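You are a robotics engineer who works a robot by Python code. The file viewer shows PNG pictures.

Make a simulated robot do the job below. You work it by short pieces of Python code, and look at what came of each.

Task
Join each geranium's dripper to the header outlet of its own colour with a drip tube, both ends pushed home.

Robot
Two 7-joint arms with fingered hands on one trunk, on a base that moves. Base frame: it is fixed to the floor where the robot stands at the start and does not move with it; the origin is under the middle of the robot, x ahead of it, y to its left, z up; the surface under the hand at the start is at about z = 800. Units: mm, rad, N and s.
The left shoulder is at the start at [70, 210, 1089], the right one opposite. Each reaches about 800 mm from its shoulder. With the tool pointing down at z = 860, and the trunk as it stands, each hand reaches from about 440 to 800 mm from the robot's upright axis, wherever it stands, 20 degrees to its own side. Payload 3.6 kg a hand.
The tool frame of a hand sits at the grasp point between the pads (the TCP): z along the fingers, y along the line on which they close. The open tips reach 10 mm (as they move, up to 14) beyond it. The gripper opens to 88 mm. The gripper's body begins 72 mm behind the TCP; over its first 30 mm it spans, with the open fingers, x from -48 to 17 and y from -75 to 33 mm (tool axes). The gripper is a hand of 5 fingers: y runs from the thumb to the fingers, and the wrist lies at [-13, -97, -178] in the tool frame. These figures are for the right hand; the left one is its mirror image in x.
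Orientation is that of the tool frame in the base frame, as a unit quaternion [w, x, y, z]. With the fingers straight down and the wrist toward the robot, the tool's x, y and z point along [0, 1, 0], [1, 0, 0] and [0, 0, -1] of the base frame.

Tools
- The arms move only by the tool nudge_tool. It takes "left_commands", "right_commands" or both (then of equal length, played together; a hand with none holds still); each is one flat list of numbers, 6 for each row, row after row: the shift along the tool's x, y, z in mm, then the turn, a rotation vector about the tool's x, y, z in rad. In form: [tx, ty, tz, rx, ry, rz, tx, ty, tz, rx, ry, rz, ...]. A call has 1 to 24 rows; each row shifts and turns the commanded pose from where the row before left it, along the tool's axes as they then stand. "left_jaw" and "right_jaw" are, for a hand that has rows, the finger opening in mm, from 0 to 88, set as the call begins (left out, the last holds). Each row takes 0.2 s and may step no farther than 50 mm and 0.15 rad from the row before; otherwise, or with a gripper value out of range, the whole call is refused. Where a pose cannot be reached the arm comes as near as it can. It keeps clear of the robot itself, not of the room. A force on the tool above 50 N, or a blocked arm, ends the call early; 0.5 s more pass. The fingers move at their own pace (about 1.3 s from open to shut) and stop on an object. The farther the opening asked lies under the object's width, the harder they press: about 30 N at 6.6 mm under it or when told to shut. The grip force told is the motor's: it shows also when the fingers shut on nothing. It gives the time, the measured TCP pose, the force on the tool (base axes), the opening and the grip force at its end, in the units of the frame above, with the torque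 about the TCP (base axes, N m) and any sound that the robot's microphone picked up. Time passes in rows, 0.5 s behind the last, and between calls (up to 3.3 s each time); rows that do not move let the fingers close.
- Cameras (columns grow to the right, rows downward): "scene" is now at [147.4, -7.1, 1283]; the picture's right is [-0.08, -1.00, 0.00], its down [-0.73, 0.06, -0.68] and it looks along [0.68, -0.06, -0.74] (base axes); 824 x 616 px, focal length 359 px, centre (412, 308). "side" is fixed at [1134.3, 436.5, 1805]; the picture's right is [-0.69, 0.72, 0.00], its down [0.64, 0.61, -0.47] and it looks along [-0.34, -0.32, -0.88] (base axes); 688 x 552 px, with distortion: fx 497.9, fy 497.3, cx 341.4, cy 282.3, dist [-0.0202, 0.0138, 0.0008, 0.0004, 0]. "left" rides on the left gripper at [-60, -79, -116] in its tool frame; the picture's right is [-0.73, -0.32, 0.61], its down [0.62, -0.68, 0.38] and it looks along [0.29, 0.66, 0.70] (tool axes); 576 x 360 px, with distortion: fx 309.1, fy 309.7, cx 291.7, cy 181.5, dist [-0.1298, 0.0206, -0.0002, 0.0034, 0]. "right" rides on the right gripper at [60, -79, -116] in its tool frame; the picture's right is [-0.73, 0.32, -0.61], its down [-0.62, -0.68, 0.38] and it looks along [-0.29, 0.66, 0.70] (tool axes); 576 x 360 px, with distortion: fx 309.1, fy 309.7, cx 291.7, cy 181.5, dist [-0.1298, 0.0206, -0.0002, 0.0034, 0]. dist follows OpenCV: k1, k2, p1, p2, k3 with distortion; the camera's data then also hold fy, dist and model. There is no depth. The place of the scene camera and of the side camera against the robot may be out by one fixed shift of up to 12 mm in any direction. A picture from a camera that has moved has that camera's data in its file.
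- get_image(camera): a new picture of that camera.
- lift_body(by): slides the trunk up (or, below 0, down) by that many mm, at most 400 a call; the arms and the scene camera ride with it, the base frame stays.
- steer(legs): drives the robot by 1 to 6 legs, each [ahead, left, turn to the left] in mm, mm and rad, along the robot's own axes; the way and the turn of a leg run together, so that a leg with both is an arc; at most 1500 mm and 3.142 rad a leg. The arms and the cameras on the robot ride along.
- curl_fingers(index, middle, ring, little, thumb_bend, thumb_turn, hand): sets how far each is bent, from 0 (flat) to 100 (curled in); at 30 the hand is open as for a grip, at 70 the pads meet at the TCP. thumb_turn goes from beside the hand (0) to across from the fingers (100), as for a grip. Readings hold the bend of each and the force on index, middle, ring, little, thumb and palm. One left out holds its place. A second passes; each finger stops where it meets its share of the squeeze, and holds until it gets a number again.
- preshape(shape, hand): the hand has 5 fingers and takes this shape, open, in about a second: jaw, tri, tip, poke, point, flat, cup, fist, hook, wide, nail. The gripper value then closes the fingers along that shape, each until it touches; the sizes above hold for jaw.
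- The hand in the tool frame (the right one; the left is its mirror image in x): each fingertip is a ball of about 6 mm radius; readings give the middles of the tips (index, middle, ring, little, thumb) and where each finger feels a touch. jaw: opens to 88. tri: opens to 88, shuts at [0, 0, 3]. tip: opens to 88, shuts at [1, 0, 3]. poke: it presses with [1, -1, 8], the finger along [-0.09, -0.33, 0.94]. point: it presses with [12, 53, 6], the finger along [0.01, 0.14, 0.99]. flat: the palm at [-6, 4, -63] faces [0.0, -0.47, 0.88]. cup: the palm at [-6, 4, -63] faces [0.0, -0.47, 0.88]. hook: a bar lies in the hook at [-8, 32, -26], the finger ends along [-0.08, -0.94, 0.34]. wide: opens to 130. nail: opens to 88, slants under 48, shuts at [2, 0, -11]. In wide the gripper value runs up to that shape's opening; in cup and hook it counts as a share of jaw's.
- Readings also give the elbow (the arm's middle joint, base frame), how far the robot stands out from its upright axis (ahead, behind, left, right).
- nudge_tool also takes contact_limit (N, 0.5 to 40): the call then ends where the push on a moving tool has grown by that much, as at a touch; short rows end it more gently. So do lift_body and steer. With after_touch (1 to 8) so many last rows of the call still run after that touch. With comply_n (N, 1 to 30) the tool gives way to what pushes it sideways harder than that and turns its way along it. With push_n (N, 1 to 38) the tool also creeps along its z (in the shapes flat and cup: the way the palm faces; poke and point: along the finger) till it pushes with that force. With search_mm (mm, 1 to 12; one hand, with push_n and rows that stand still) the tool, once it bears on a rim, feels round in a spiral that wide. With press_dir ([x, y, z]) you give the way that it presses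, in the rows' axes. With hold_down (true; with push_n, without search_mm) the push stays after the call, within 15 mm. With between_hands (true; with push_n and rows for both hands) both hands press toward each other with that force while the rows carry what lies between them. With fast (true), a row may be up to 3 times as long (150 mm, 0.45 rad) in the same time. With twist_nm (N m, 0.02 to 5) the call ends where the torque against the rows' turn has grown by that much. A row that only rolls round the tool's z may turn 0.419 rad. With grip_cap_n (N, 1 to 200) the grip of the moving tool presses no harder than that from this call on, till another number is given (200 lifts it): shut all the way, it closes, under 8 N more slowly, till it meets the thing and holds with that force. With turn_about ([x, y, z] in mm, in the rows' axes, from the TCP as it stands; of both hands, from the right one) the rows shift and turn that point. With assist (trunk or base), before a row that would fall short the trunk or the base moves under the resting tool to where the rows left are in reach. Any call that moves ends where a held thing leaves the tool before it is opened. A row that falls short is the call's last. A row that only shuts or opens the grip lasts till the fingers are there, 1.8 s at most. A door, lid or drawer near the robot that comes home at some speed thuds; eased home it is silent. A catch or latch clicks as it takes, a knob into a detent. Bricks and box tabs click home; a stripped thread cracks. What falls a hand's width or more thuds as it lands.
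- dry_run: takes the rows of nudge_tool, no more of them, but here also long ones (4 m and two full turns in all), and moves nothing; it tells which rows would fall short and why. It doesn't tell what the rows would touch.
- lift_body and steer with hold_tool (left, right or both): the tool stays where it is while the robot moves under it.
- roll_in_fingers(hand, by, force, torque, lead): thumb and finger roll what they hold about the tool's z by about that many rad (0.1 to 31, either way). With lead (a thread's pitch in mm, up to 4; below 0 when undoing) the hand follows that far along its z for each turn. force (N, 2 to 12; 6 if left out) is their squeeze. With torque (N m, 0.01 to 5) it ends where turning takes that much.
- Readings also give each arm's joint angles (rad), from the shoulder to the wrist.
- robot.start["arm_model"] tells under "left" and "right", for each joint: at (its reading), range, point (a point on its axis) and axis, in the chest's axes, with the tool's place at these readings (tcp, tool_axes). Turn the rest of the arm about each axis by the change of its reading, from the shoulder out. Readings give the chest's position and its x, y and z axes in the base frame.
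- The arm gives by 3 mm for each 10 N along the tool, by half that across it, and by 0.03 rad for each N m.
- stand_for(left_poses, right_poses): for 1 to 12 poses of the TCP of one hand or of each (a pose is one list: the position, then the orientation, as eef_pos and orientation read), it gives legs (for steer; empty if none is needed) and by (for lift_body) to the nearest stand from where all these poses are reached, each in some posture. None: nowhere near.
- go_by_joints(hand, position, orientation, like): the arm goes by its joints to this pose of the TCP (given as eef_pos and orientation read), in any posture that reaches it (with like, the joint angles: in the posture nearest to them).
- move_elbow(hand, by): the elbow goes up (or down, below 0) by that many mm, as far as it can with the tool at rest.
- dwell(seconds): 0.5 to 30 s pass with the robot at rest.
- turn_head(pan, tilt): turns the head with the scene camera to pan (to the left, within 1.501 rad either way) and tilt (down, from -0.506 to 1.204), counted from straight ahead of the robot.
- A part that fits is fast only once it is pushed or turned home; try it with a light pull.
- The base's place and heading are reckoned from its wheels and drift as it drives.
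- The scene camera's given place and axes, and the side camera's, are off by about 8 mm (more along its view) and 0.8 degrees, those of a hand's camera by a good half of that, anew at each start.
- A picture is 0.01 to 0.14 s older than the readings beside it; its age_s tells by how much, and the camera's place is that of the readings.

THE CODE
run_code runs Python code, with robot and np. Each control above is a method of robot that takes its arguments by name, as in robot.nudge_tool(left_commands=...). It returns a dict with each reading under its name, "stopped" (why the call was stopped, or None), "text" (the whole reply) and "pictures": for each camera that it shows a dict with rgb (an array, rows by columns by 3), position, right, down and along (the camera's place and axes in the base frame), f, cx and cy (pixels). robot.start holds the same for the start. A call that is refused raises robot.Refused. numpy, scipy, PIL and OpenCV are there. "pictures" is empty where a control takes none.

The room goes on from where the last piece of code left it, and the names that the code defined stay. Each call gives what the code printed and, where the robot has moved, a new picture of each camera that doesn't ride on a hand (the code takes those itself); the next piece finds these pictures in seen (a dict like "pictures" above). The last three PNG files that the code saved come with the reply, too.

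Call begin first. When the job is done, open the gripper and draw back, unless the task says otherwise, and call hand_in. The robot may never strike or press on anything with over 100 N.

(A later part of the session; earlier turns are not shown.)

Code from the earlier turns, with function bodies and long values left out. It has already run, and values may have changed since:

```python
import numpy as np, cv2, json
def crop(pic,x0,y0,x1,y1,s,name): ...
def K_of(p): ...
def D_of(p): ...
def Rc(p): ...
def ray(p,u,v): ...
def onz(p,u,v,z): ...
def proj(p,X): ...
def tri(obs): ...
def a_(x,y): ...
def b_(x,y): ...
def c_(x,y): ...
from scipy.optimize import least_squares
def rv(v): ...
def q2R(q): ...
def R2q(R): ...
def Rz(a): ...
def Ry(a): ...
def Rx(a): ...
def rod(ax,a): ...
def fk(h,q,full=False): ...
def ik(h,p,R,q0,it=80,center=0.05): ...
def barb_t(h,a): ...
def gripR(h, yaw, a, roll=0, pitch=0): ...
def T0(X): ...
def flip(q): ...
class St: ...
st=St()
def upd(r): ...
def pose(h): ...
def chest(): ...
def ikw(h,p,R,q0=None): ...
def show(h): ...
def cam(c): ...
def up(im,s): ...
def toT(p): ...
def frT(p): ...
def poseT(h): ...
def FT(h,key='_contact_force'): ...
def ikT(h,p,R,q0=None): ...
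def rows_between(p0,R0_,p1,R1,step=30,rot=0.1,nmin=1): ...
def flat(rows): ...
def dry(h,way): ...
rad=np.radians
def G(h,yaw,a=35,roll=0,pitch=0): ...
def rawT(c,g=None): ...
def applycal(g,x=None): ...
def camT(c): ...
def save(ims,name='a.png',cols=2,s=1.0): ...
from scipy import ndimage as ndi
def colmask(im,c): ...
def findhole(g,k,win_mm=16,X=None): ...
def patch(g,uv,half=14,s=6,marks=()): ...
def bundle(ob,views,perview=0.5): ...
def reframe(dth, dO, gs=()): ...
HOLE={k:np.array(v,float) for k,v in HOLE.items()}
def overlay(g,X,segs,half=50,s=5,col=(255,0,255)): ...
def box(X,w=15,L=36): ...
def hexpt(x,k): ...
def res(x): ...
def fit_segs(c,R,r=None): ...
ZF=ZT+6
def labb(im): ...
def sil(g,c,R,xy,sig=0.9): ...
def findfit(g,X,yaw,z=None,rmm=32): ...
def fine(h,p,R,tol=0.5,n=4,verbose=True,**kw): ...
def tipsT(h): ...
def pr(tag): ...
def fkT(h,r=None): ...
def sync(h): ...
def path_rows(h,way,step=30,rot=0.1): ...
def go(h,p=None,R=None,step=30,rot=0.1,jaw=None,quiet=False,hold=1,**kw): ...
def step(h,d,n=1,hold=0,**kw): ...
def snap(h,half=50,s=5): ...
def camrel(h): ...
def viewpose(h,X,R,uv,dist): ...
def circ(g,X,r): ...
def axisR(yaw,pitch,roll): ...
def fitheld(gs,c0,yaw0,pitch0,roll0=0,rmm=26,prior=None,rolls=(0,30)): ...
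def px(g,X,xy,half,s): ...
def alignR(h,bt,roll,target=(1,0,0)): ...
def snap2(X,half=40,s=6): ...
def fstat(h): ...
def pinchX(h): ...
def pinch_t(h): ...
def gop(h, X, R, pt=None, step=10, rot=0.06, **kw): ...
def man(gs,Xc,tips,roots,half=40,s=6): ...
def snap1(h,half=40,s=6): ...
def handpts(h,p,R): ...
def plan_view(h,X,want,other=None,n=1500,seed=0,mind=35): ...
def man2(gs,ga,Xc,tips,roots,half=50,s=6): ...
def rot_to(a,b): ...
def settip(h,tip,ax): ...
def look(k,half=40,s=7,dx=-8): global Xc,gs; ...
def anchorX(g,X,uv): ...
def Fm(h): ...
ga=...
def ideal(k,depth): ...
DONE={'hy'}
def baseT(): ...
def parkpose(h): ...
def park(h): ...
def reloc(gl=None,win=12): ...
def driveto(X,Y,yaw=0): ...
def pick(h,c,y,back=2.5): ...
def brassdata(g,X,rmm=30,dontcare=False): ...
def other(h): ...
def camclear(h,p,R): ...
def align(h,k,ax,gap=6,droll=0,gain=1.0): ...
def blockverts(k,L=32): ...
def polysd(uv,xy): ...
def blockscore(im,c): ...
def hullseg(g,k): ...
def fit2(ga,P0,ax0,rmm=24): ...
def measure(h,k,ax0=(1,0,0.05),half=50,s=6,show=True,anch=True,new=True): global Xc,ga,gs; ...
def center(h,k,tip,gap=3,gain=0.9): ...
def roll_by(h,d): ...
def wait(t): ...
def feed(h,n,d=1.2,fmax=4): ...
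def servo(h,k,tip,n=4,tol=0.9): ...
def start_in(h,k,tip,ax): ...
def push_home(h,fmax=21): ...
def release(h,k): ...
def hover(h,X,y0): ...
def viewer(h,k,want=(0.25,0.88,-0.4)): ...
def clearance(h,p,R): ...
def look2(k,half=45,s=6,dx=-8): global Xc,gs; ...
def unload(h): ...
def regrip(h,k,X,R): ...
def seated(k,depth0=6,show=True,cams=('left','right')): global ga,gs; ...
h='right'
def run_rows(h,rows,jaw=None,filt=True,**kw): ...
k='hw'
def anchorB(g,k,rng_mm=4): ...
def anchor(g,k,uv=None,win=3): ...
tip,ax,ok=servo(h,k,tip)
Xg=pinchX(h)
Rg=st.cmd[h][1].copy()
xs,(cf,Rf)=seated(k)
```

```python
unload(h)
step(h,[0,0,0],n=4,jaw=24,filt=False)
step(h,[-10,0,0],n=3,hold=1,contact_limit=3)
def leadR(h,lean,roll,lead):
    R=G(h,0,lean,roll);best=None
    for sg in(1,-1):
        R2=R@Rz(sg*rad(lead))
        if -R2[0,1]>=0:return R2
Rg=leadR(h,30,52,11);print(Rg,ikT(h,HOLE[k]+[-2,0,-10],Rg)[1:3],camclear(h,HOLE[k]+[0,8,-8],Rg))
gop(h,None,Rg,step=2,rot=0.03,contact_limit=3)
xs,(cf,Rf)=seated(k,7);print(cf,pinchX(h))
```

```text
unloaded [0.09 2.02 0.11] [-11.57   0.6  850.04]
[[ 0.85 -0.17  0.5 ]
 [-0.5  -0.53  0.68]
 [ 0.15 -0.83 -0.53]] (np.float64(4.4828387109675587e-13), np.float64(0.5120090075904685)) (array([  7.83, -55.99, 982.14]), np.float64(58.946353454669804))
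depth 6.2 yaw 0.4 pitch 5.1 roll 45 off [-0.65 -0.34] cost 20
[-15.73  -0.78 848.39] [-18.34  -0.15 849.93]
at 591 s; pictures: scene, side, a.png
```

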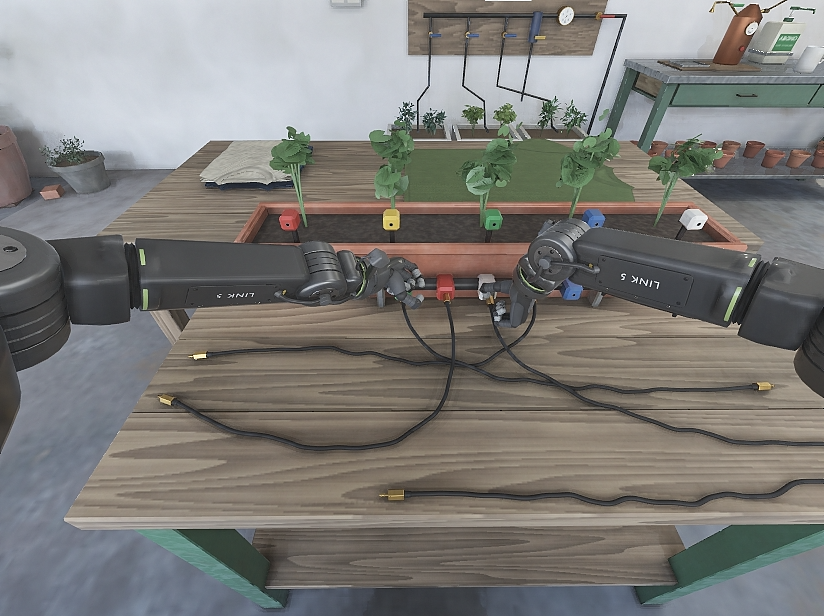

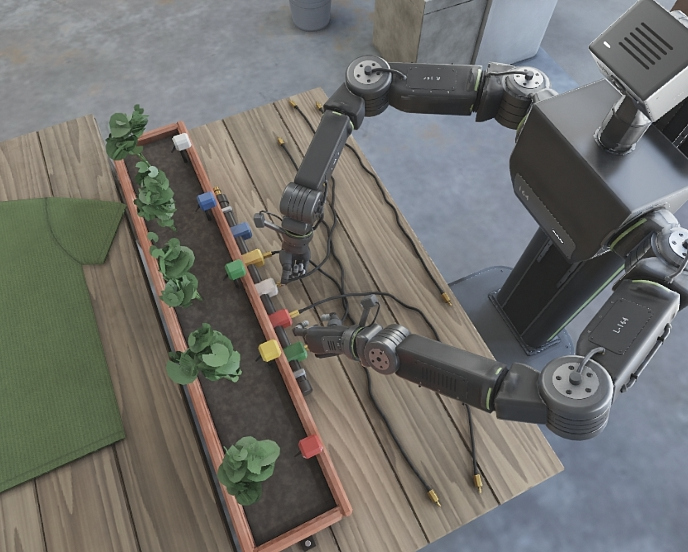

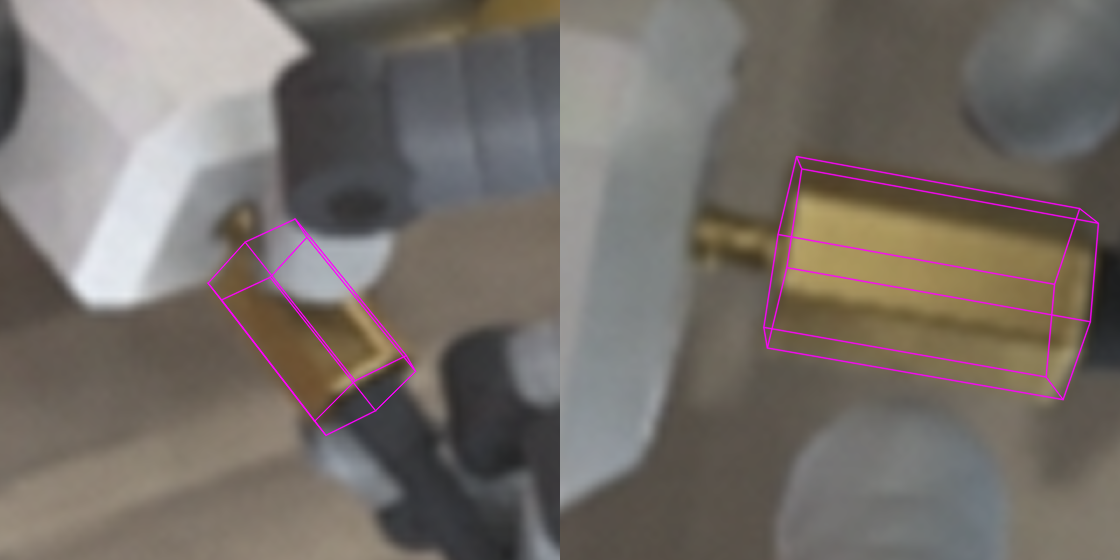

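```python
def lead_of(h):
    T=tipsT(h);return T[4][0]-T[0][0]
def push_home2(h,k,fmax=20,caps=(16,24),nmax=14):
    out=[];s=False;ld=lead_of(h)
    step(h,[0,0,0],hold=2,filt=False,jaw=0,grip_cap_n=caps[0]);cap=caps[0]
    for i in range(nmax):
        F=Fm(h);ld=0.4*ld+0.6*lead_of(h)
        if -F[0]>7 and cap<caps[1]: cap=caps[1];step(h,[0,0,0],hold=2,filt=False,jaw=0,grip_cap_n=cap)
        if -F[0]>13.5 and cap<30: cap=30;step(h,[0,0,0],hold=2,filt=False,jaw=0,grip_cap_n=cap)
        p,R=st.cmd[h];pt=pinch_t(h);t=-R[:,1];w=np.cross(t,[1,0,0]);w/=np.linalg.norm(w)
        ang=np.clip(-(ld-0.3)/19*0.6,-0.05,0.05) if abs(ld-0.3)>0.6 else 0
        R1=rv(w*ang)@R;lat=np.clip(np.sign(F[1:])*np.clip(np.abs(F[1:])-1.5,0,None)*0.25,-0.4,0.4)
        X=p+R@pt+[1.2,*lat]
        r=run_rows(h,rows_between(p,R,X-R1@pt,R1,50,0.15)+[np.zeros(6)]*3,filt=False);F=Fm(h);s='snap' in r['text'];ld+=ang*19
        out.append('x%.1f F%s lead %.1f'%(pinchX(h)[0]-HOLE[k][0],F.round(1).tolist(),lead_of(h)))
        if s or r['stopped'] or -F[0]>fmax or pinchX(h)[0]-HOLE[k][0]>-8.5:break
    print(' | '.join(out));fstat(h)
    if s: feed(h,2,1.0,fmax=15)
    return s
Xg=cf-4*Rf[:,0]+0.5*Rg[:,2]
regrip(h,k,Xg,Rg)
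e=(HOLE[k]-(cf-4*Rf[:,0]))*[0,1,1];step(h,e*0.9,n=2,hold=3,filt=False);print(e,Fm(h),lead_of(h))
seated(k,6)
```

```text
open 4.8 grip 8.1 ff [6.4, 0.0, 7.8] tips [[4.0, 5.5, -10.2], [-7.2, -2.8, -46.9], [1.8, -14.1, -11.4]] touch [[2.9, 1.8, -10.2], None, [4.8, -10.2, -8.8]] F [-3.09 -0.33  1.2 ] pos [-17.44   7.62 839.7 ]
[-19.61   1.08 849.5 ] [-0.44 -0.21  0.62]
[0.   0.81 2.36] [-0.18 -2.31 -0.93] 1.2691626941560266
depth 6.1 yaw -5.2 pitch 2.1 roll 46 off [-0.51 -0.21] cost 27
at 597 s; pictures: scene, side, a.png
```

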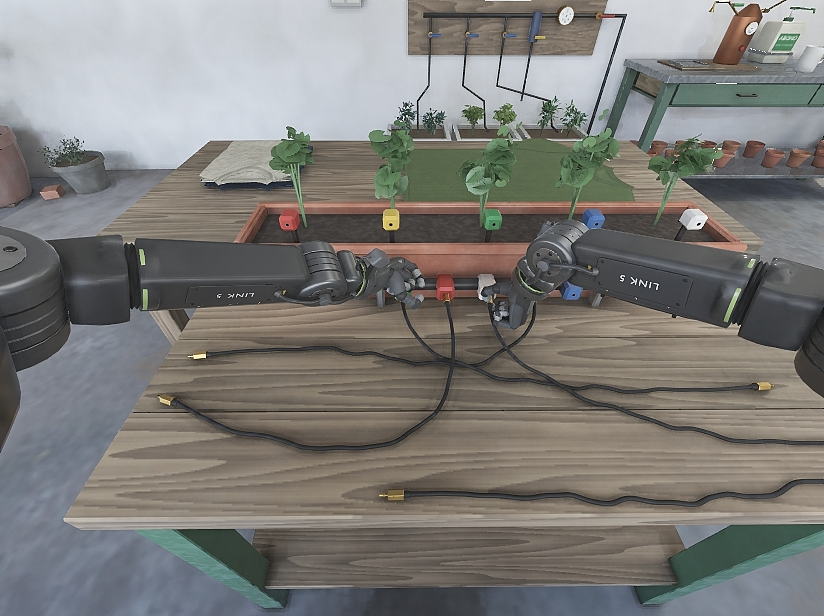

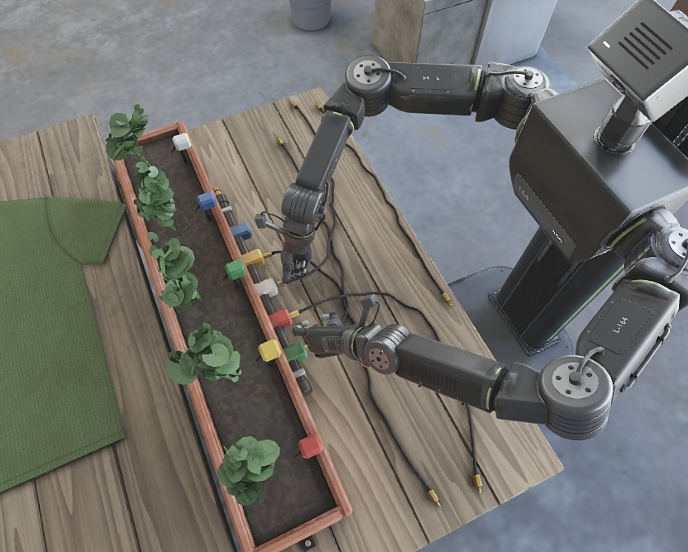

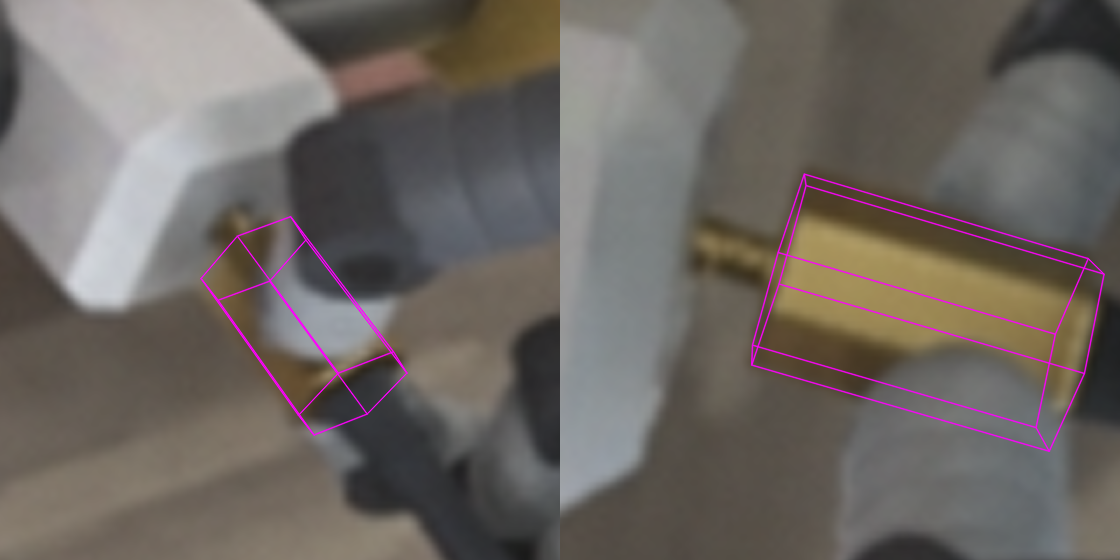

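```python
step(h,[0,-1.7,0.2],hold=3,filt=False);print(Fm(h));seated(k,6,show=False)
st.x0=st.cmd[h][0][0]-6
if push_home2(h,k): release(h,k);DONE.add(k)
else: seated(k,7)
```

```text
[-2.55 -0.59 -1.26]
depth 6.1 yaw -5.2 pitch 1.8 roll 47 off [-0.52 -0.19] cost 26
  > heard: snap
x-19.1 F[-3.3, 0.2, -1.0] lead 0.3 | x-17.4 F[-5.5, -0.3, -0.9] lead -0.8 | x-16.7 F[-7.1, 0.3, -0.0] lead -0.5 | x-17.6 F[-8.9, -0.9, -0.9] lead -1.3 | x-17.3 F[-9.9, -0.6, -0.5] lead -0.6 | x-18.0 F[-11.2, -1.6, -0.7] lead -0.7 | x-17.2 F[-12.0, -0.0, 0.5] lead -0.3 | x-16.4 F[-13.5, 0.4, -0.8] lead -1.5 | x-15.8 F[-14.5, -0.1, 0.1] lead -1.1 | x-15.9 F[-14.2, -0.1, 1.1] lead -0.9 | x-12.3 F[-12.8, -0.0, 0.0] lead -1.6 | x-11.6 F[-12.5, 0.6, -0.0] lead -0.8
open 0.0 grip 29.5 ff [30.5, 0.0, 27.9] tips [[2.8, 4.9, -10.0], [-6.8, -1.3, -48.3], [-5.0, -11.1, -12.2]] touch [[1.1, 2.8, -8.5], None, [-3.4, -7.8, -9.2]] F [-13.04   0.78   1.  ] pos [ -6.76   6.04 842.4 ]
20.3/17.3 F[-14.3, 0.2, 0.0] | 21.3/17.3 F[-15.0, -0.2, 0.1]
pull 17.2:-11.7 16.9:-6.7 14.8:-4.1 14.3:-2.1 14.1:0.4 13.9:3.3
at 622 s; pictures: scene, side, a.png
```

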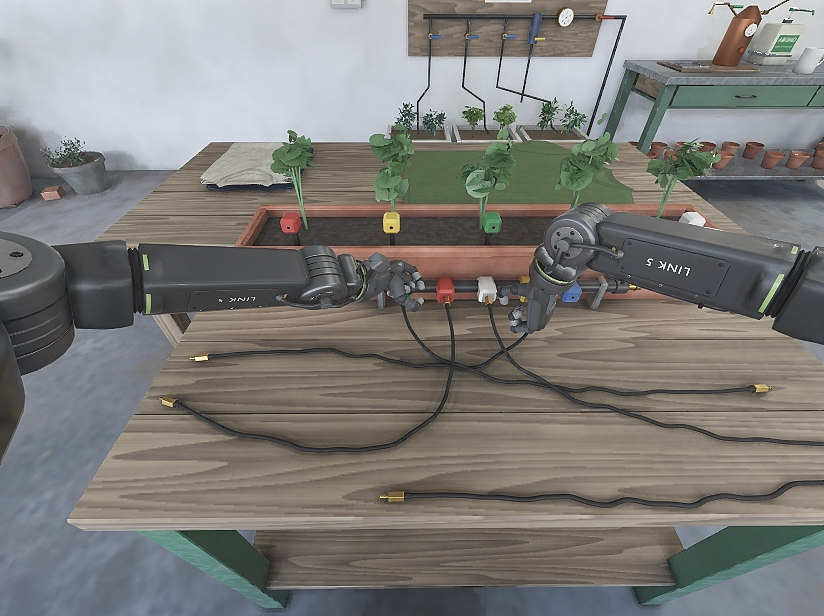

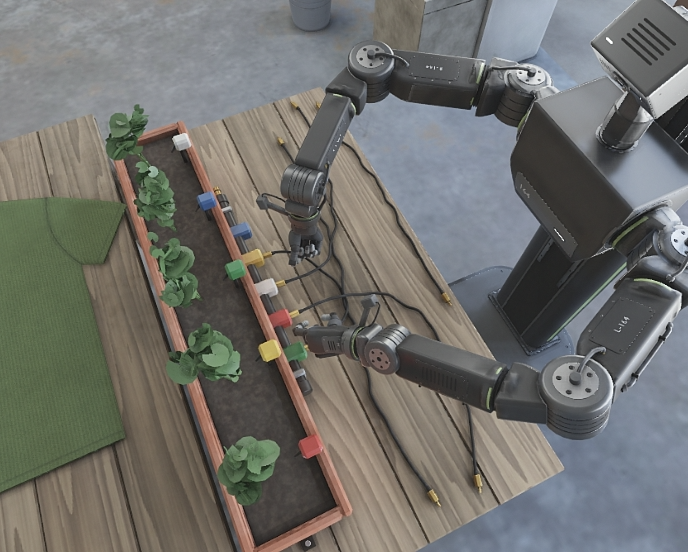

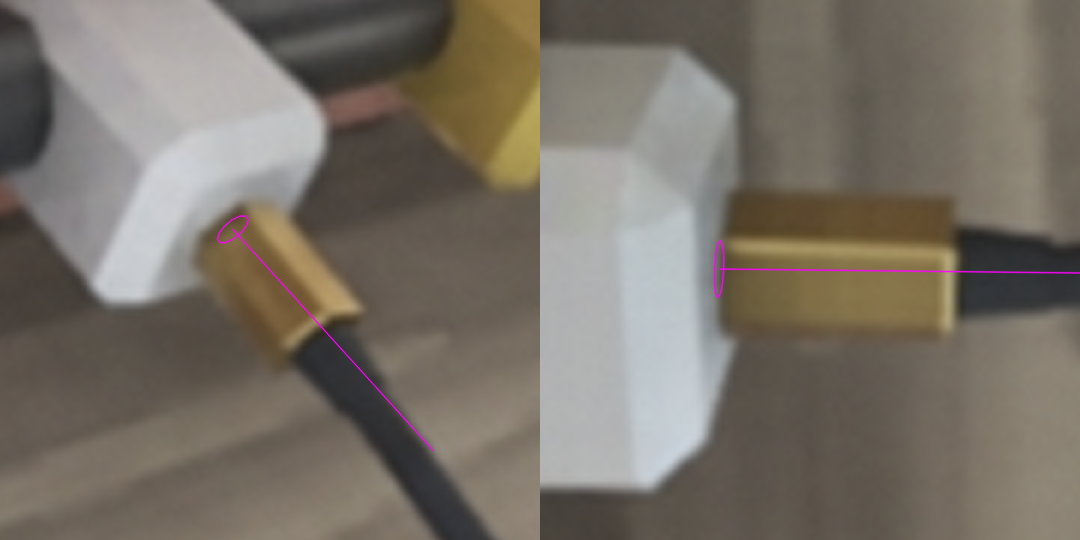

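```python
g=camT('scene');X=onz(g,393,496,ZF);print(X)
park('right');park('left')
driveto(-785,215);reloc()
c,y,im=hover(h,X,90)
res_=pick(h,c,y,back=3.5);ims=[im];snap1(h);save(ims,'a.png')
```

```text
[-335.26  169.45  806.3 ]
right at [-88.51 -14.84 938.  ] err [ 1.49  1.92 -2.  ] 0.001 F [-0.45 -0.5   0.8 ] open 24.2 grip 0.0
left at [-92.83 123.93 937.5 ] err [-2.83  1.59 -2.5 ] 0.004 F [0.15 0.17 1.1 ] open 24.8 grip 0.2
left at [-211.11  413.36 1037.8 ] err [ 3.19  1.6  -2.2 ] 0.007 F [ 0.52 -0.23 -1.1 ] open 24.8 grip 0.0
reloc [-0.74  2.  ] deg 0.26 n [2, 5, 6] bad 1
reloc [-0.05 -0.03] deg -0.03 n [3, 5, 6] bad 0
base (array([-785.37,  217.47]), np.float64(-0.0034880910432492085))
seen [-333.45  166.8   806.3 ] 91.0 13
refined [-332.27  166.81  806.3 ] 90.8 10
STOPPED: stopped in row 9 (right hand): the force on the tool changed by as much as was asked; the commanded pose now lies on the row's line, as far along as the tool got
down [ 0.9  -2.85  0.6 ]
open 9.3 grip 5.2 ff [3.7, 0.0, 3.6] tips [[3.5, 8.8, -11.1], [-7.1, -4.3, -47.1], [2.0, -13.2, -11.9]] touch [[3.0, 4.6, -11.2], None, [1.7, -7.6, -10.3]] F [ 0.97  0.26 -0.2 ] pos [-331.86  160.38  811.5 ]
open 7.1 grip 8.7 ff [7.1, 0.0, 7.2] tips [[2.7, 8.3, -11.2], [-6.0, -1.7, -49.1], [2.1, -12.0, -12.7]] touch [[3.5, 5.2, -10.6], None, [2.2, -7.9, -11.1]] F [-0.82 -0.1  -0.5 ] pos [-331.86  160.38  811.6 ]
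at 648 s; pictures: scene, side, a.png
```

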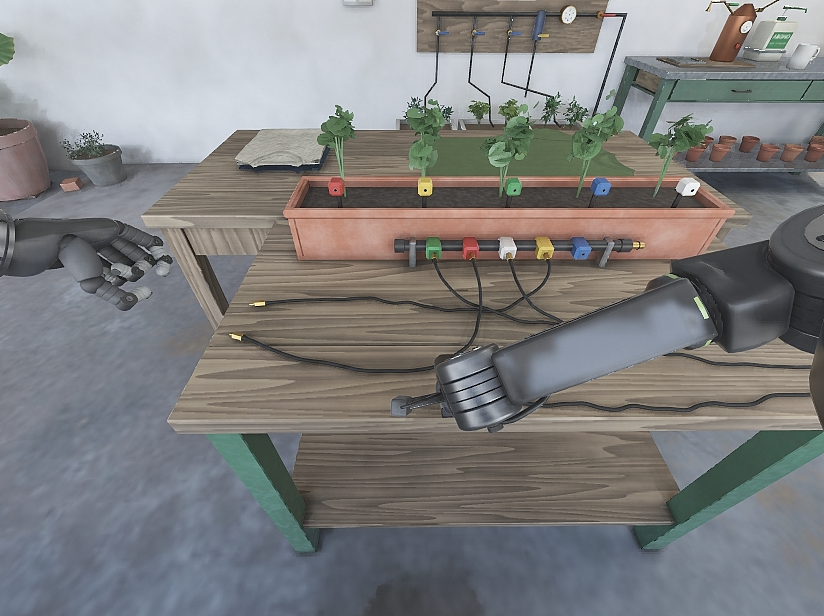

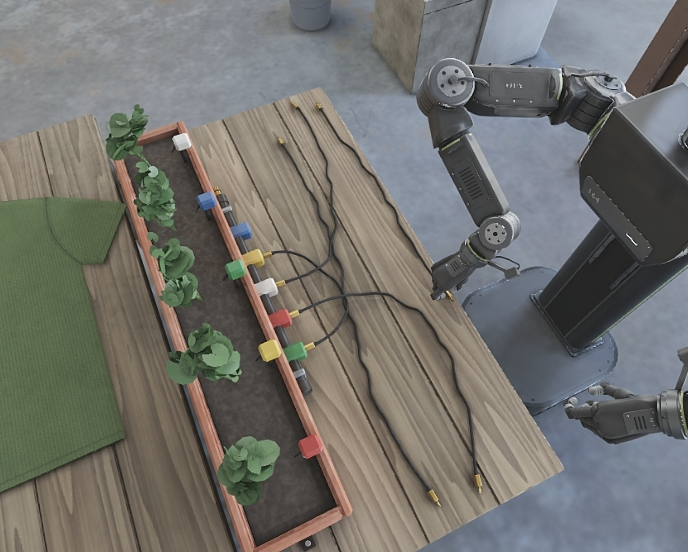

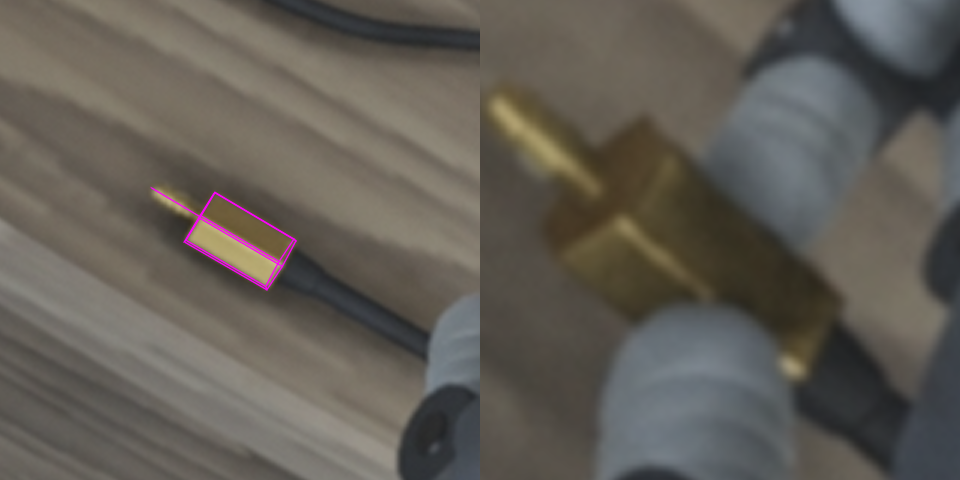

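```python
R=G(h,90,5,0);print(ikT(h,[-308,345,800],R)[1:3])
gop(h,[-300,230,ZF+22],R,step=10);gop(h,[-305,345,ZF+20],R,step=10);fstat(h)
gop(h,[-310,348,ZF+2.5],G(h,90,0,0),step=3,contact_limit=3)
step(h,[0,0,0],n=4,jaw=26);step(h,[0,0,30],n=3);step(h,[0,0,60],n=2)
park('right')
```

```text
(np.float64(3.861703820580496e-13), np.float64(0.27882129715962656))
  gop err [-1.68 -2.38 -0.78] F [0.6  0.12 0.  ]
open 7.0 grip 9.0 ff [7.1, 0.0, 7.1] tips [[2.7, 8.3, -11.2], [-6.0, -1.7, -49.1], [2.1, -12.0, -11.8]] touch [[2.7, 4.3, -10.2], None, [1.4, -8.1, -10.8]] F [0.6  0.12 0.  ] pos [-304.96  341.28  814.  ]
right at [-347.63  -44.21 1043.2 ] err [-2.26 -1.67  3.2 ] 0.007 F [-0.13  0.06 -0.7 ] open 26.3 grip 0.0
at 664 s; pictures: scene, side
```

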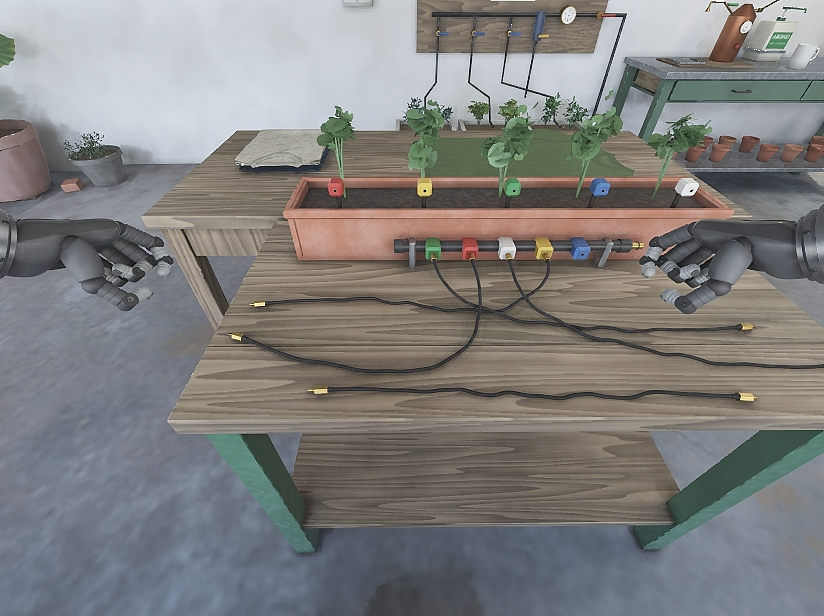

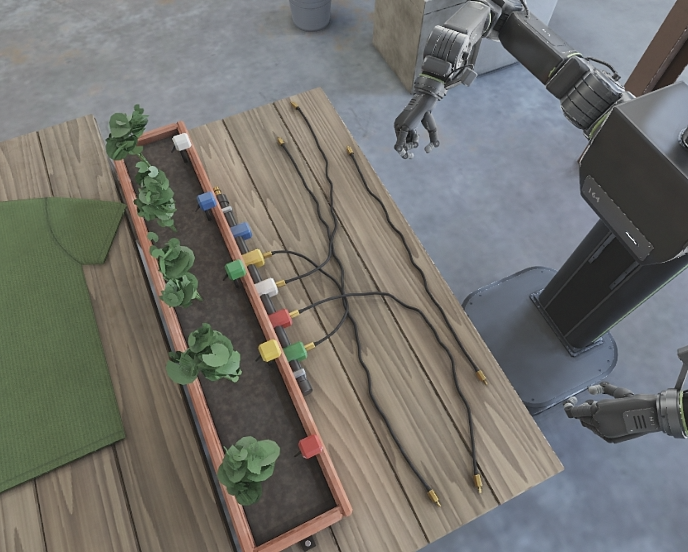

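```python
g=camT('scene');X=onz(g,746,397,ZF);print(X)
driveto(-770,-330);reloc()
h='left';c,y,im=hover(h,X,-92)
res_=pick(h,c,y,back=3);ims=[im];snap1(h);save(ims,'a.png')
```

```text
[-326.  -313.9  806.3]
reloc [1.46 1.67] deg 0.22 n [4, 4, 6] bad 0
reloc [-0.4  -0.29] deg 0.05 n [4, 4, 4] bad 0
base (array([-767.64, -331.43]), np.float64(-0.0022790547142944595))
seen [-327.11 -310.42  806.3 ] -93.8 7
refined [-326.74 -309.26  806.3 ] -93.2 44
STOPPED: stopped in row 8 (left hand): the force on the tool changed by as much as was asked; the commanded pose now lies on the row's line, as far along as the tool got
down [0.9  1.69 0.  ]
open 9.6 grip 4.7 ff [2.8, 0.0, 2.6] tips [[-2.9, 8.6, -10.9], [7.3, -1.9, -48.3], [-1.5, -12.2, -11.7]] touch [[-3.7, 5.0, -11.9], None, [-2.9, -7.7, -10.7]] F [ 0.08  0.35 -0.4 ] pos [-325.8  -304.52  807.6 ]
open 7.0 grip 8.9 ff [8.2, 0.1, 8.1] tips [[-2.8, 7.9, -10.9], [6.5, -1.5, -49.0], [-2.7, -12.3, -12.3]] touch [[-2.8, 3.7, -11.5], None, [-2.5, -8.7, -11.4]] F [-0.69 -0.15 -0.5 ] pos [-325.91 -304.77  807.8 ]
at 681 s; pictures: scene, side, a.png
```

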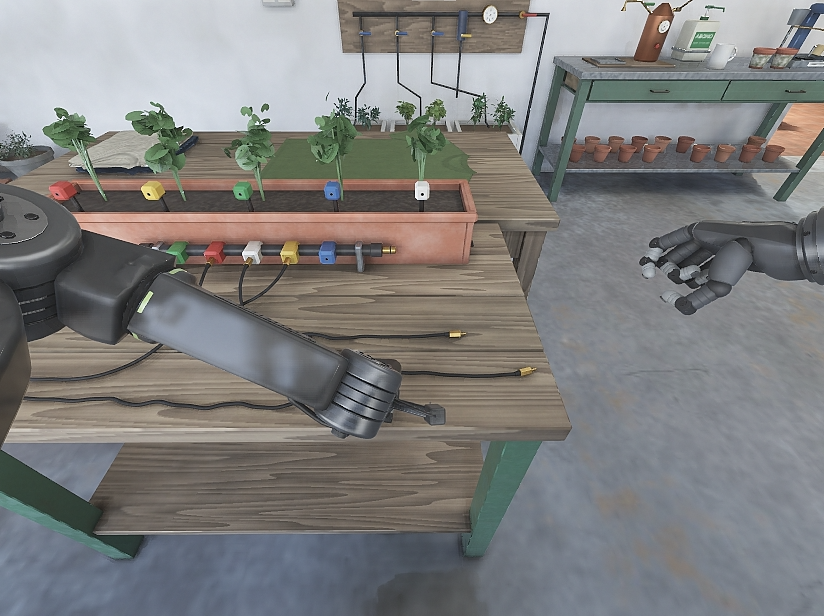

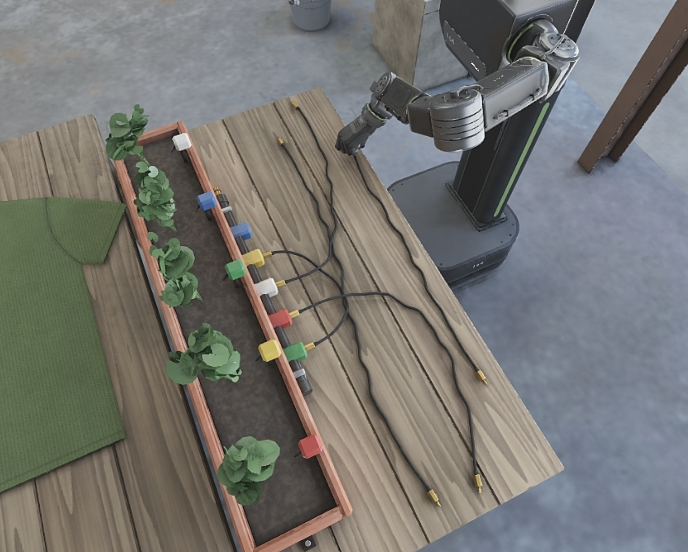

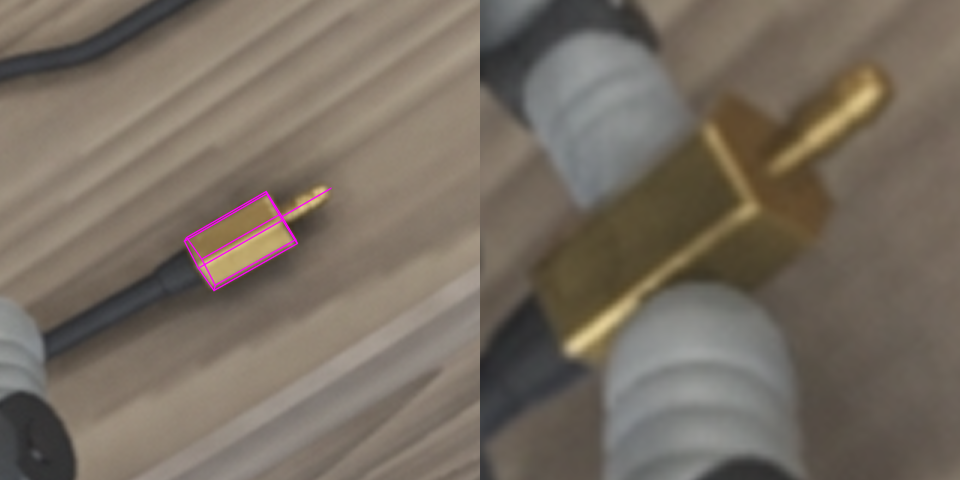

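```python
gop(h,pinchX(h)+[10,5,60],G(h,-85,18,0))
driveto(-655,-320);reloc();fstat(h)
k='hb'
for X,R in [([-150,-265,880],G(h,-50,22,18)),([-95,-210,880],G(h,-22,24,33)),([-55,-165,870],G(h,0,24,42)),([-45,-160,849],G(h,0,24,42))]:
    r=gop(h,X,R,step=12)
    if r['stopped']:break
fstat(h)
viewer(h,k);tip,ax=measure(h,k)
```

```text
reloc [0.19 2.49] deg 0.09 n [0, 4, 4] bad 1
reloc [ 0.38 -0.73] deg -0.04 n [1, 4, 4] bad 0
base (array([-656.18, -319.46]), np.float64(0.002975242951283985))
open 6.8 grip 8.9 ff [8.0, 0.1, 8.0] tips [[-2.8, 7.9, -10.9], [6.6, -1.5, -49.8], [-2.8, -11.8, -12.1]] touch [[-2.8, 4.0, -10.7], None, [-3.2, -8.5, -11.0]] F [ 0.1  -0.28 -0.4 ] pos [-202.   -292.12  868.3 ]
open 6.1 grip 8.8 ff [8.4, 0.0, 8.2] tips [[-5.1, 6.2, -11.1], [6.6, -1.5, -49.8], [-2.9, -11.6, -11.1]] touch [[-4.4, 4.4, -10.9], None, [-4.6, -7.8, -11.0]] F [0.06 0.13 0.6 ] pos [ -43.83 -165.36  837.4 ]
view [ -46.07 -290.36  865.3 ] [ 0.27  0.75 -0.61] (83, 56, 24, array([138., 200.]), 252, 12) mg 0.71
right at [ -95.67 -326.54  916.6 ] err [0.39 3.82 1.3 ] 0.005 F [ 0.8   0.72 -0.8 ] open 26.3 grip 0.1
tip-hole [-21.71   7.5   -5.21] yaw 9.5 pitch -21.7 dx -1.0 cost 425 pinch behind centre 1.0 shifts [array([-0.5,  0.8, -0.3]), array([ 0.5, -0.4, -0.2])]
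at 702 s; pictures: scene, side, a.png
```

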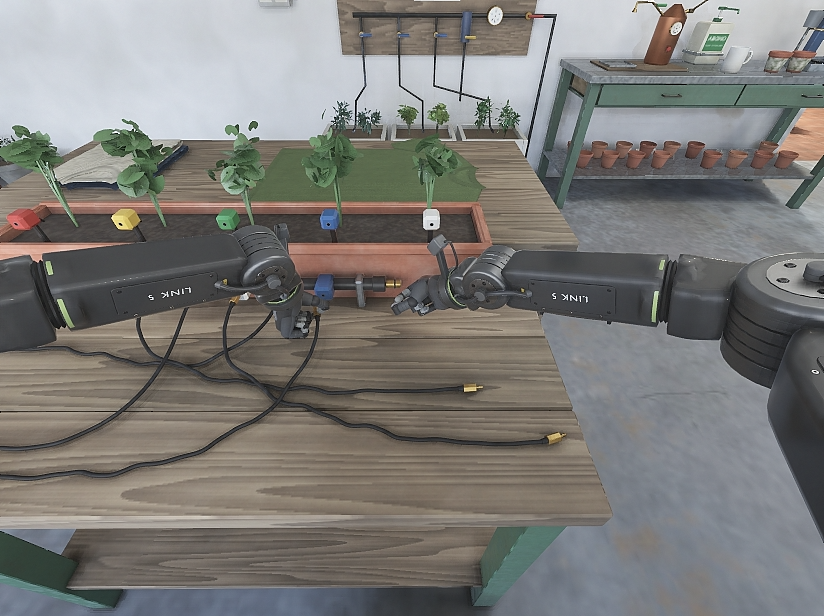

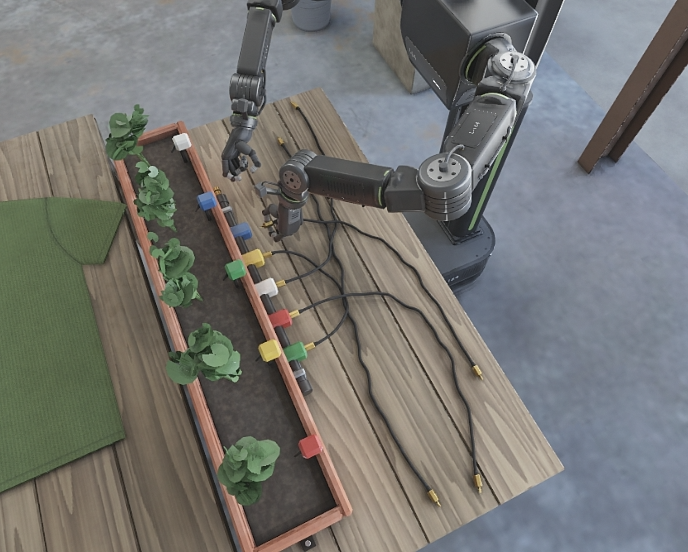

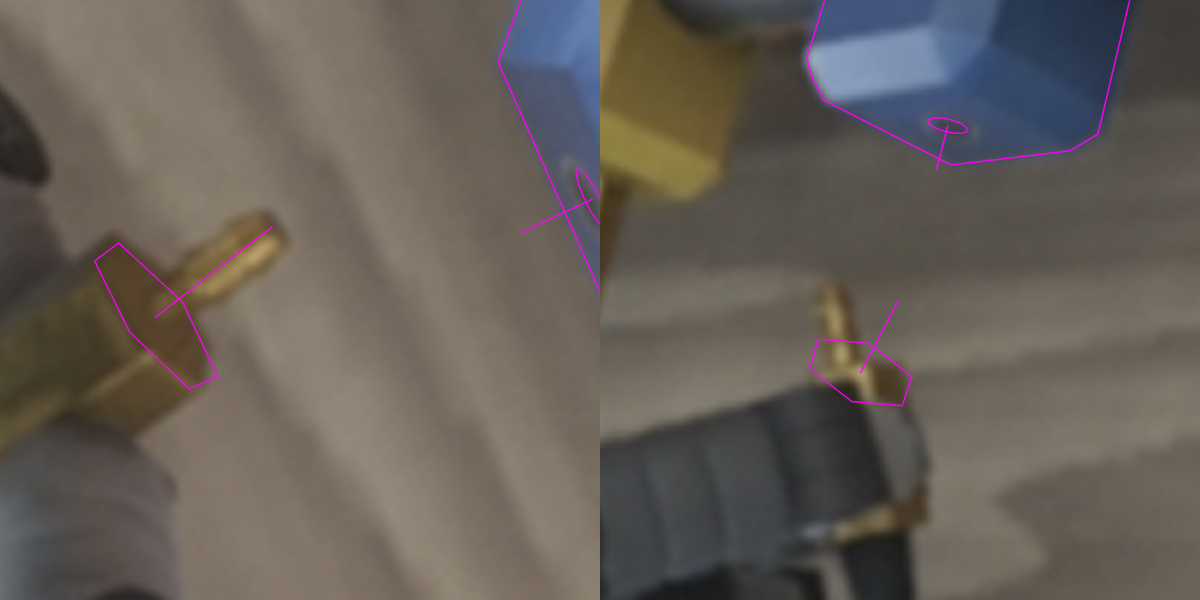

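```python
def fit2(ga,P0,ax0,rmm=24,hinge=None):
    dat=[brassdata(g,P0+9*ax0,rmm,True) for g in ga];best=None
    ws=[]
    for g,d in zip(ga,dat):
        ws.append(d[2]*(1+1.5*(np.linalg.norm(d[0]-proj(g,P0+20*ax0),axis=1)<10*g['f']/((P0-g['position'])@g['along']))))
    def run(x,sigs):
        for sig in sigs:
            def res(x):
                R=axisR(*x[3:6]);o=[(sil(g,x[:3]+[sg*x[6],0,0],R,d[0],sig)-d[1])*w for g,d,w,sg in zip(ga,dat,ws,(0.5,-0.5))]
                a=R[:,0];d=P0-x[:3];return np.concatenate(o+[(d-a*(d@a))/1.0,d/6,[x[6]/1.0]])
            s=least_squares(res,x,x_scale=[1,1,1,3,3,10,1],max_nfev=30);x=s.x
        return s
    hinge=st.cmd[h][1][:,1] if hinge is None else hinge
    c=[]
    for da in(0,-15,15,-30,30):
        a=rv(hinge*rad(da))@ax0
        c.append(run(np.r_[P0+3*a,np.degrees(np.arctan2(a[1],a[0])),np.degrees(np.arcsin(a[2])),15,0],(2.5,0.9)))
    b=min(c,key=lambda s:s.cost);c=[b]
    for dr in(20,40):
        x=b.x.copy();x[5]+=dr;c.append(run(x,(0.9,)))
    b=min(c,key=lambda s:s.cost);return b.x,b.cost
tip,ax=measure(h,k,new=False)
```

```text
tip-hole [-22.24   8.85   4.69] yaw 14.7 pitch 18.3 dx -0.3 cost 142 pinch behind centre 2.6 shifts [array([-0.5,  0.8, -0.3]), array([ 0.5, -0.4, -0.2])]
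at 702 s; pictures: a.png
```

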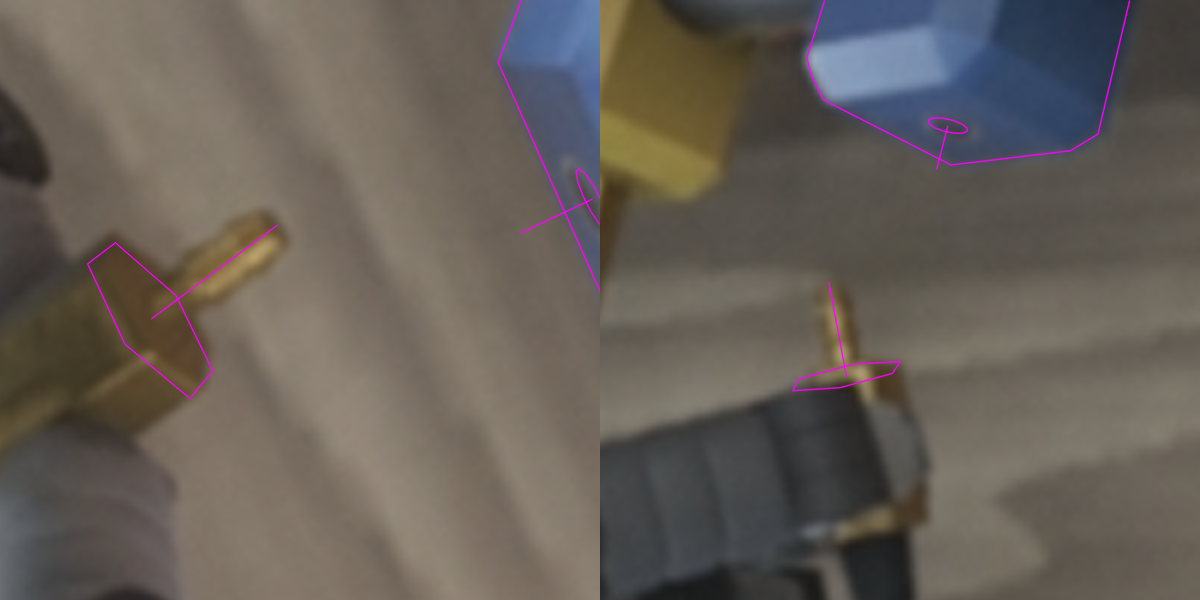

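```python
align(h,k,ax,gap=10,droll=7,gain=0.7);wait(3);tip,ax=measure(h,k,show=False)
if ax[0]<np.cos(rad(3)): align(h,k,ax,gap=7,droll=0,gain=0.8);wait(2);tip,ax=measure(h,k,show=False)
tip,ax,ok=servo(h,k,tip)
if ok and ax[0]>np.cos(rad(6)): start_in(h,k,tip,ax);fstat(h);print(lead_of(h));look2(k)
```

```text
end ik 0.0 0.34 cam [  43.96 -128.93  979.35] clear 37 lean 8
tip-hole [-8.45 -1.61  2.11] yaw 4.6 pitch 6.5 dx -1.6 cost 132 pinch behind centre 3.8 shifts [array([ 1.1,  1.4, -0.4]), array([ 1.3, -0.4,  0.2])]
end ik 0.0 0.23 cam [  56.41 -129.19  975.02] clear 36 lean 1
tip-hole [-7.48 -0.02  0.03] yaw 0.4 pitch 2.8 dx -0.5 cost 135 pinch behind centre 2.9 shifts [array([ 0.3,  1.7, -0.5]), array([ 0.3, -0.1,  0. ])]
tip-hole [-3.69 -0.96  0.35] yaw -0.2 pitch 3.3 dx -1.3 cost 108 pinch behind centre 2.1 shifts [array([ 0.3,  0.2, -0.1]), array([ 0.3, -0.1,  0.1])]
tip-hole [-3.92 -0.73  1.1 ] yaw -2.2 pitch 4.4 dx -1.1 cost 98 pinch behind centre 1.9 shifts [array([ 0.5, -0.2, -0.1]), array([ 0.3, -0.1,  0. ])]
tip-hole [-3.8  -0.82  0.49] yaw -2.8 pitch 5.6 dx -1.1 cost 112 pinch behind centre 2.8 shifts [array([ 1.1,  1.9, -0.8]), array([ 0.3, -0.1,  0.1])]
tip-hole [-4.23  0.61 -2.59] yaw 0.3 pitch -0.8 dx -0.8 cost 164 pinch behind centre 3.3 shifts [array([ 1.1,  1.9, -0.8]), array([ 0.3, -0. ,  0.1])]
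at 728 s; pictures: scene, side, a.png
```

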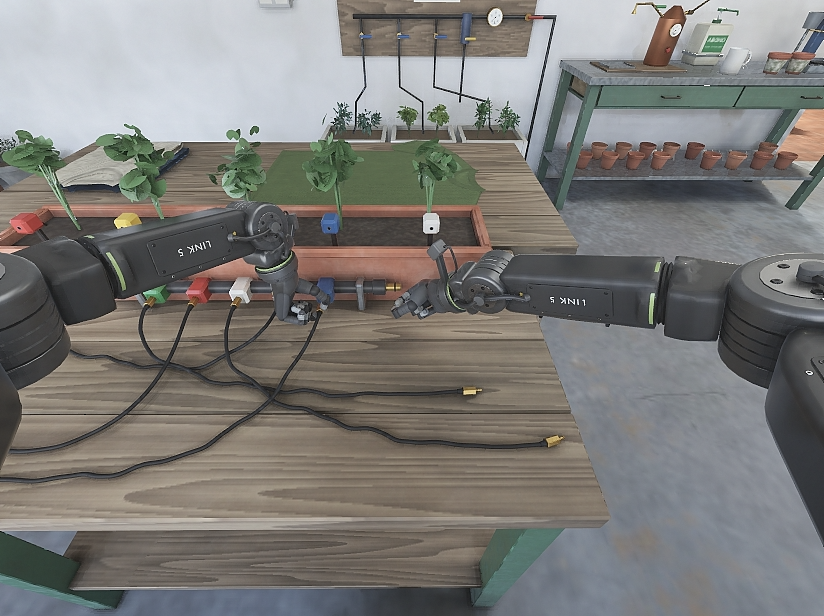

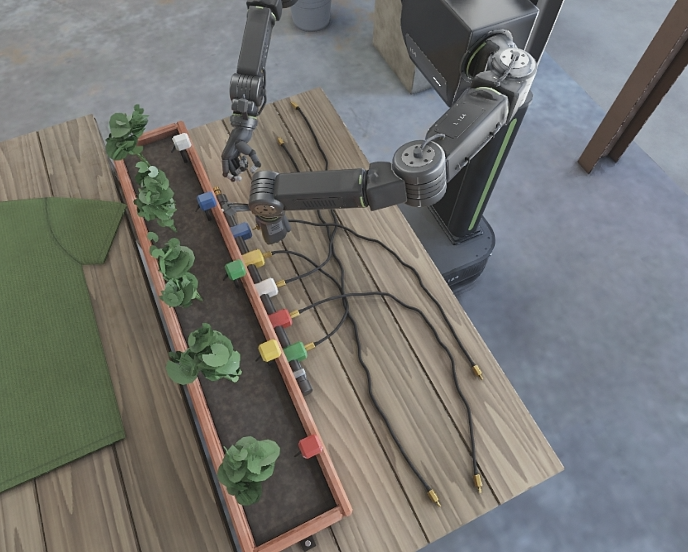

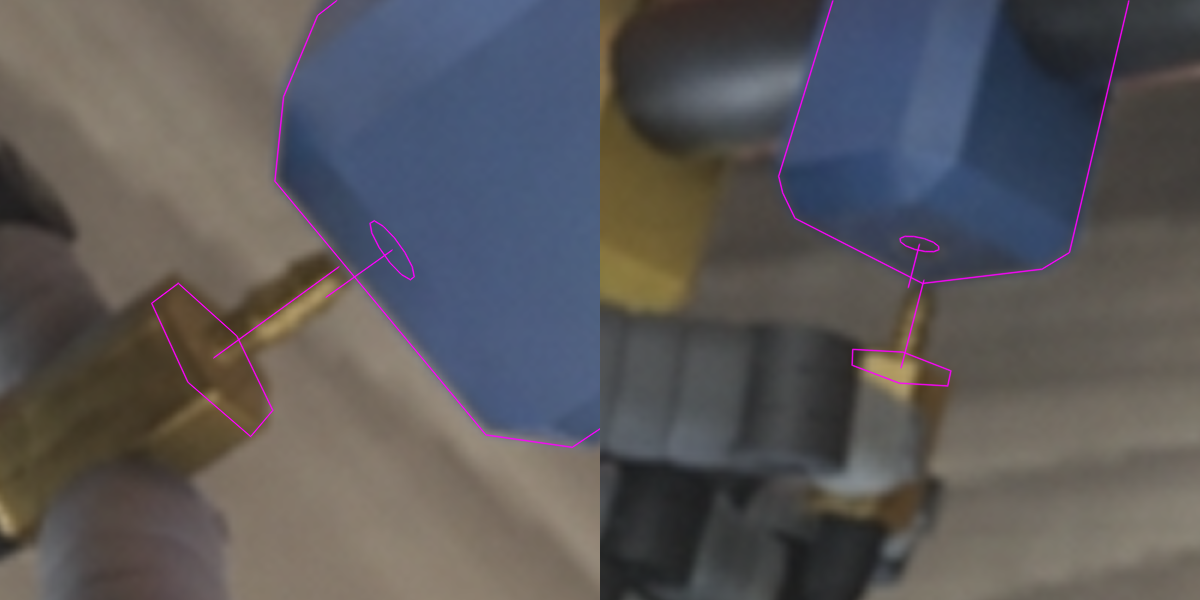

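```python
def barb_offset(g,tip,ax,s0=2.5,s1=9.0):
    l=labb(g['rgb']);a,b=proj(g,tip-s1*ax),proj(g,tip-s0*ax);d=(b-a)/np.linalg.norm(b-a);n=np.array([d[1],-d[0]]);sc=g['f']/((tip-g['position'])@g['along'])
    t=np.linspace(-5.5,5.5,89)*sc;P_=a[None,None]+(b-a)[None,None]*np.linspace(0,1,10)[:,None,None]+t[None,:,None]*n[None,None]
    pr=np.stack([ndi.map_coordinates(l[...,i],[P_[...,1],P_[...,0]],order=1) for i in range(3)],-1).mean(0)
    L_,R_=pr[:10].mean(0),pr[-10:].mean(0);bg=L_+(R_-L_)*np.linspace(0,1,89)[:,None]
    dif=pr-bg;e=np.sqrt((0.35*dif[:,0])**2+dif[:,1]**2+dif[:,2]**2);e=np.minimum(e,0.55*e.max())
    w=int(round(3.9/0.125));cs=np.convolve(e,np.ones(w),'same');i=np.argmax(cs);j=np.where(cs>0.97*cs[i])[0]
    return (a+b)/2+n*t[j].mean(),t[j].mean()/sc
def refine_tip(tip,ax,dx=0):
    A=[];b=[];offs=[];mid=tip-5.75*ax
    for g,sg in zip(ga,(0.5,-0.5)):
        uv,o=barb_offset(g,tip+[sg*dx,0,0],ax);offs.append(round(o,1));o_,d=ray(g,*uv);n=np.cross(d,ax);n/=np.linalg.norm(n);A.append(n);b.append(n@(o_-mid))
    A.append(ax);b.append(0);dlt=np.linalg.solve(np.array(A),np.array(b));return tip+dlt,offs
_measure=measure
def measure(h,k,**kw):
    tip,ax=_measure(h,k,**kw);t2,offs=refine_tip(tip,ax);print('   refined tip-hole',t2-HOLE[k],offs)
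    if max(abs(o) for o in offs)<2: tip=t2
    settip(h,tip,ax);return tip,ax
tip,ax=measure(h,k,new=False,show=False)
tip,ax=measure(h,k)
```

```text
tip-hole [-4.2   0.57 -2.71] yaw -0.1 pitch -1.7 dx -0.6 cost 171 pinch behind centre 3.3 shifts [array([ 1.1,  1.9, -0.8]), array([ 0.3, -0. ,  0.1])]
   refined tip-hole [-4.2   0.57 -2.71] [np.float64(0.0), np.float64(-0.0)]
tip-hole [-4.46 -1.   -1.74] yaw -1.8 pitch 2.2 dx -1.2 cost 146 pinch behind centre 3.1 shifts [array([ 1.1,  1.9, -0.8]), array([ 0.3, -0. ,  0.1])]
   refined tip-hole [-4.46 -1.   -1.74] [np.float64(0.0), np.float64(-0.0)]
at 728 s; pictures: a.png
```

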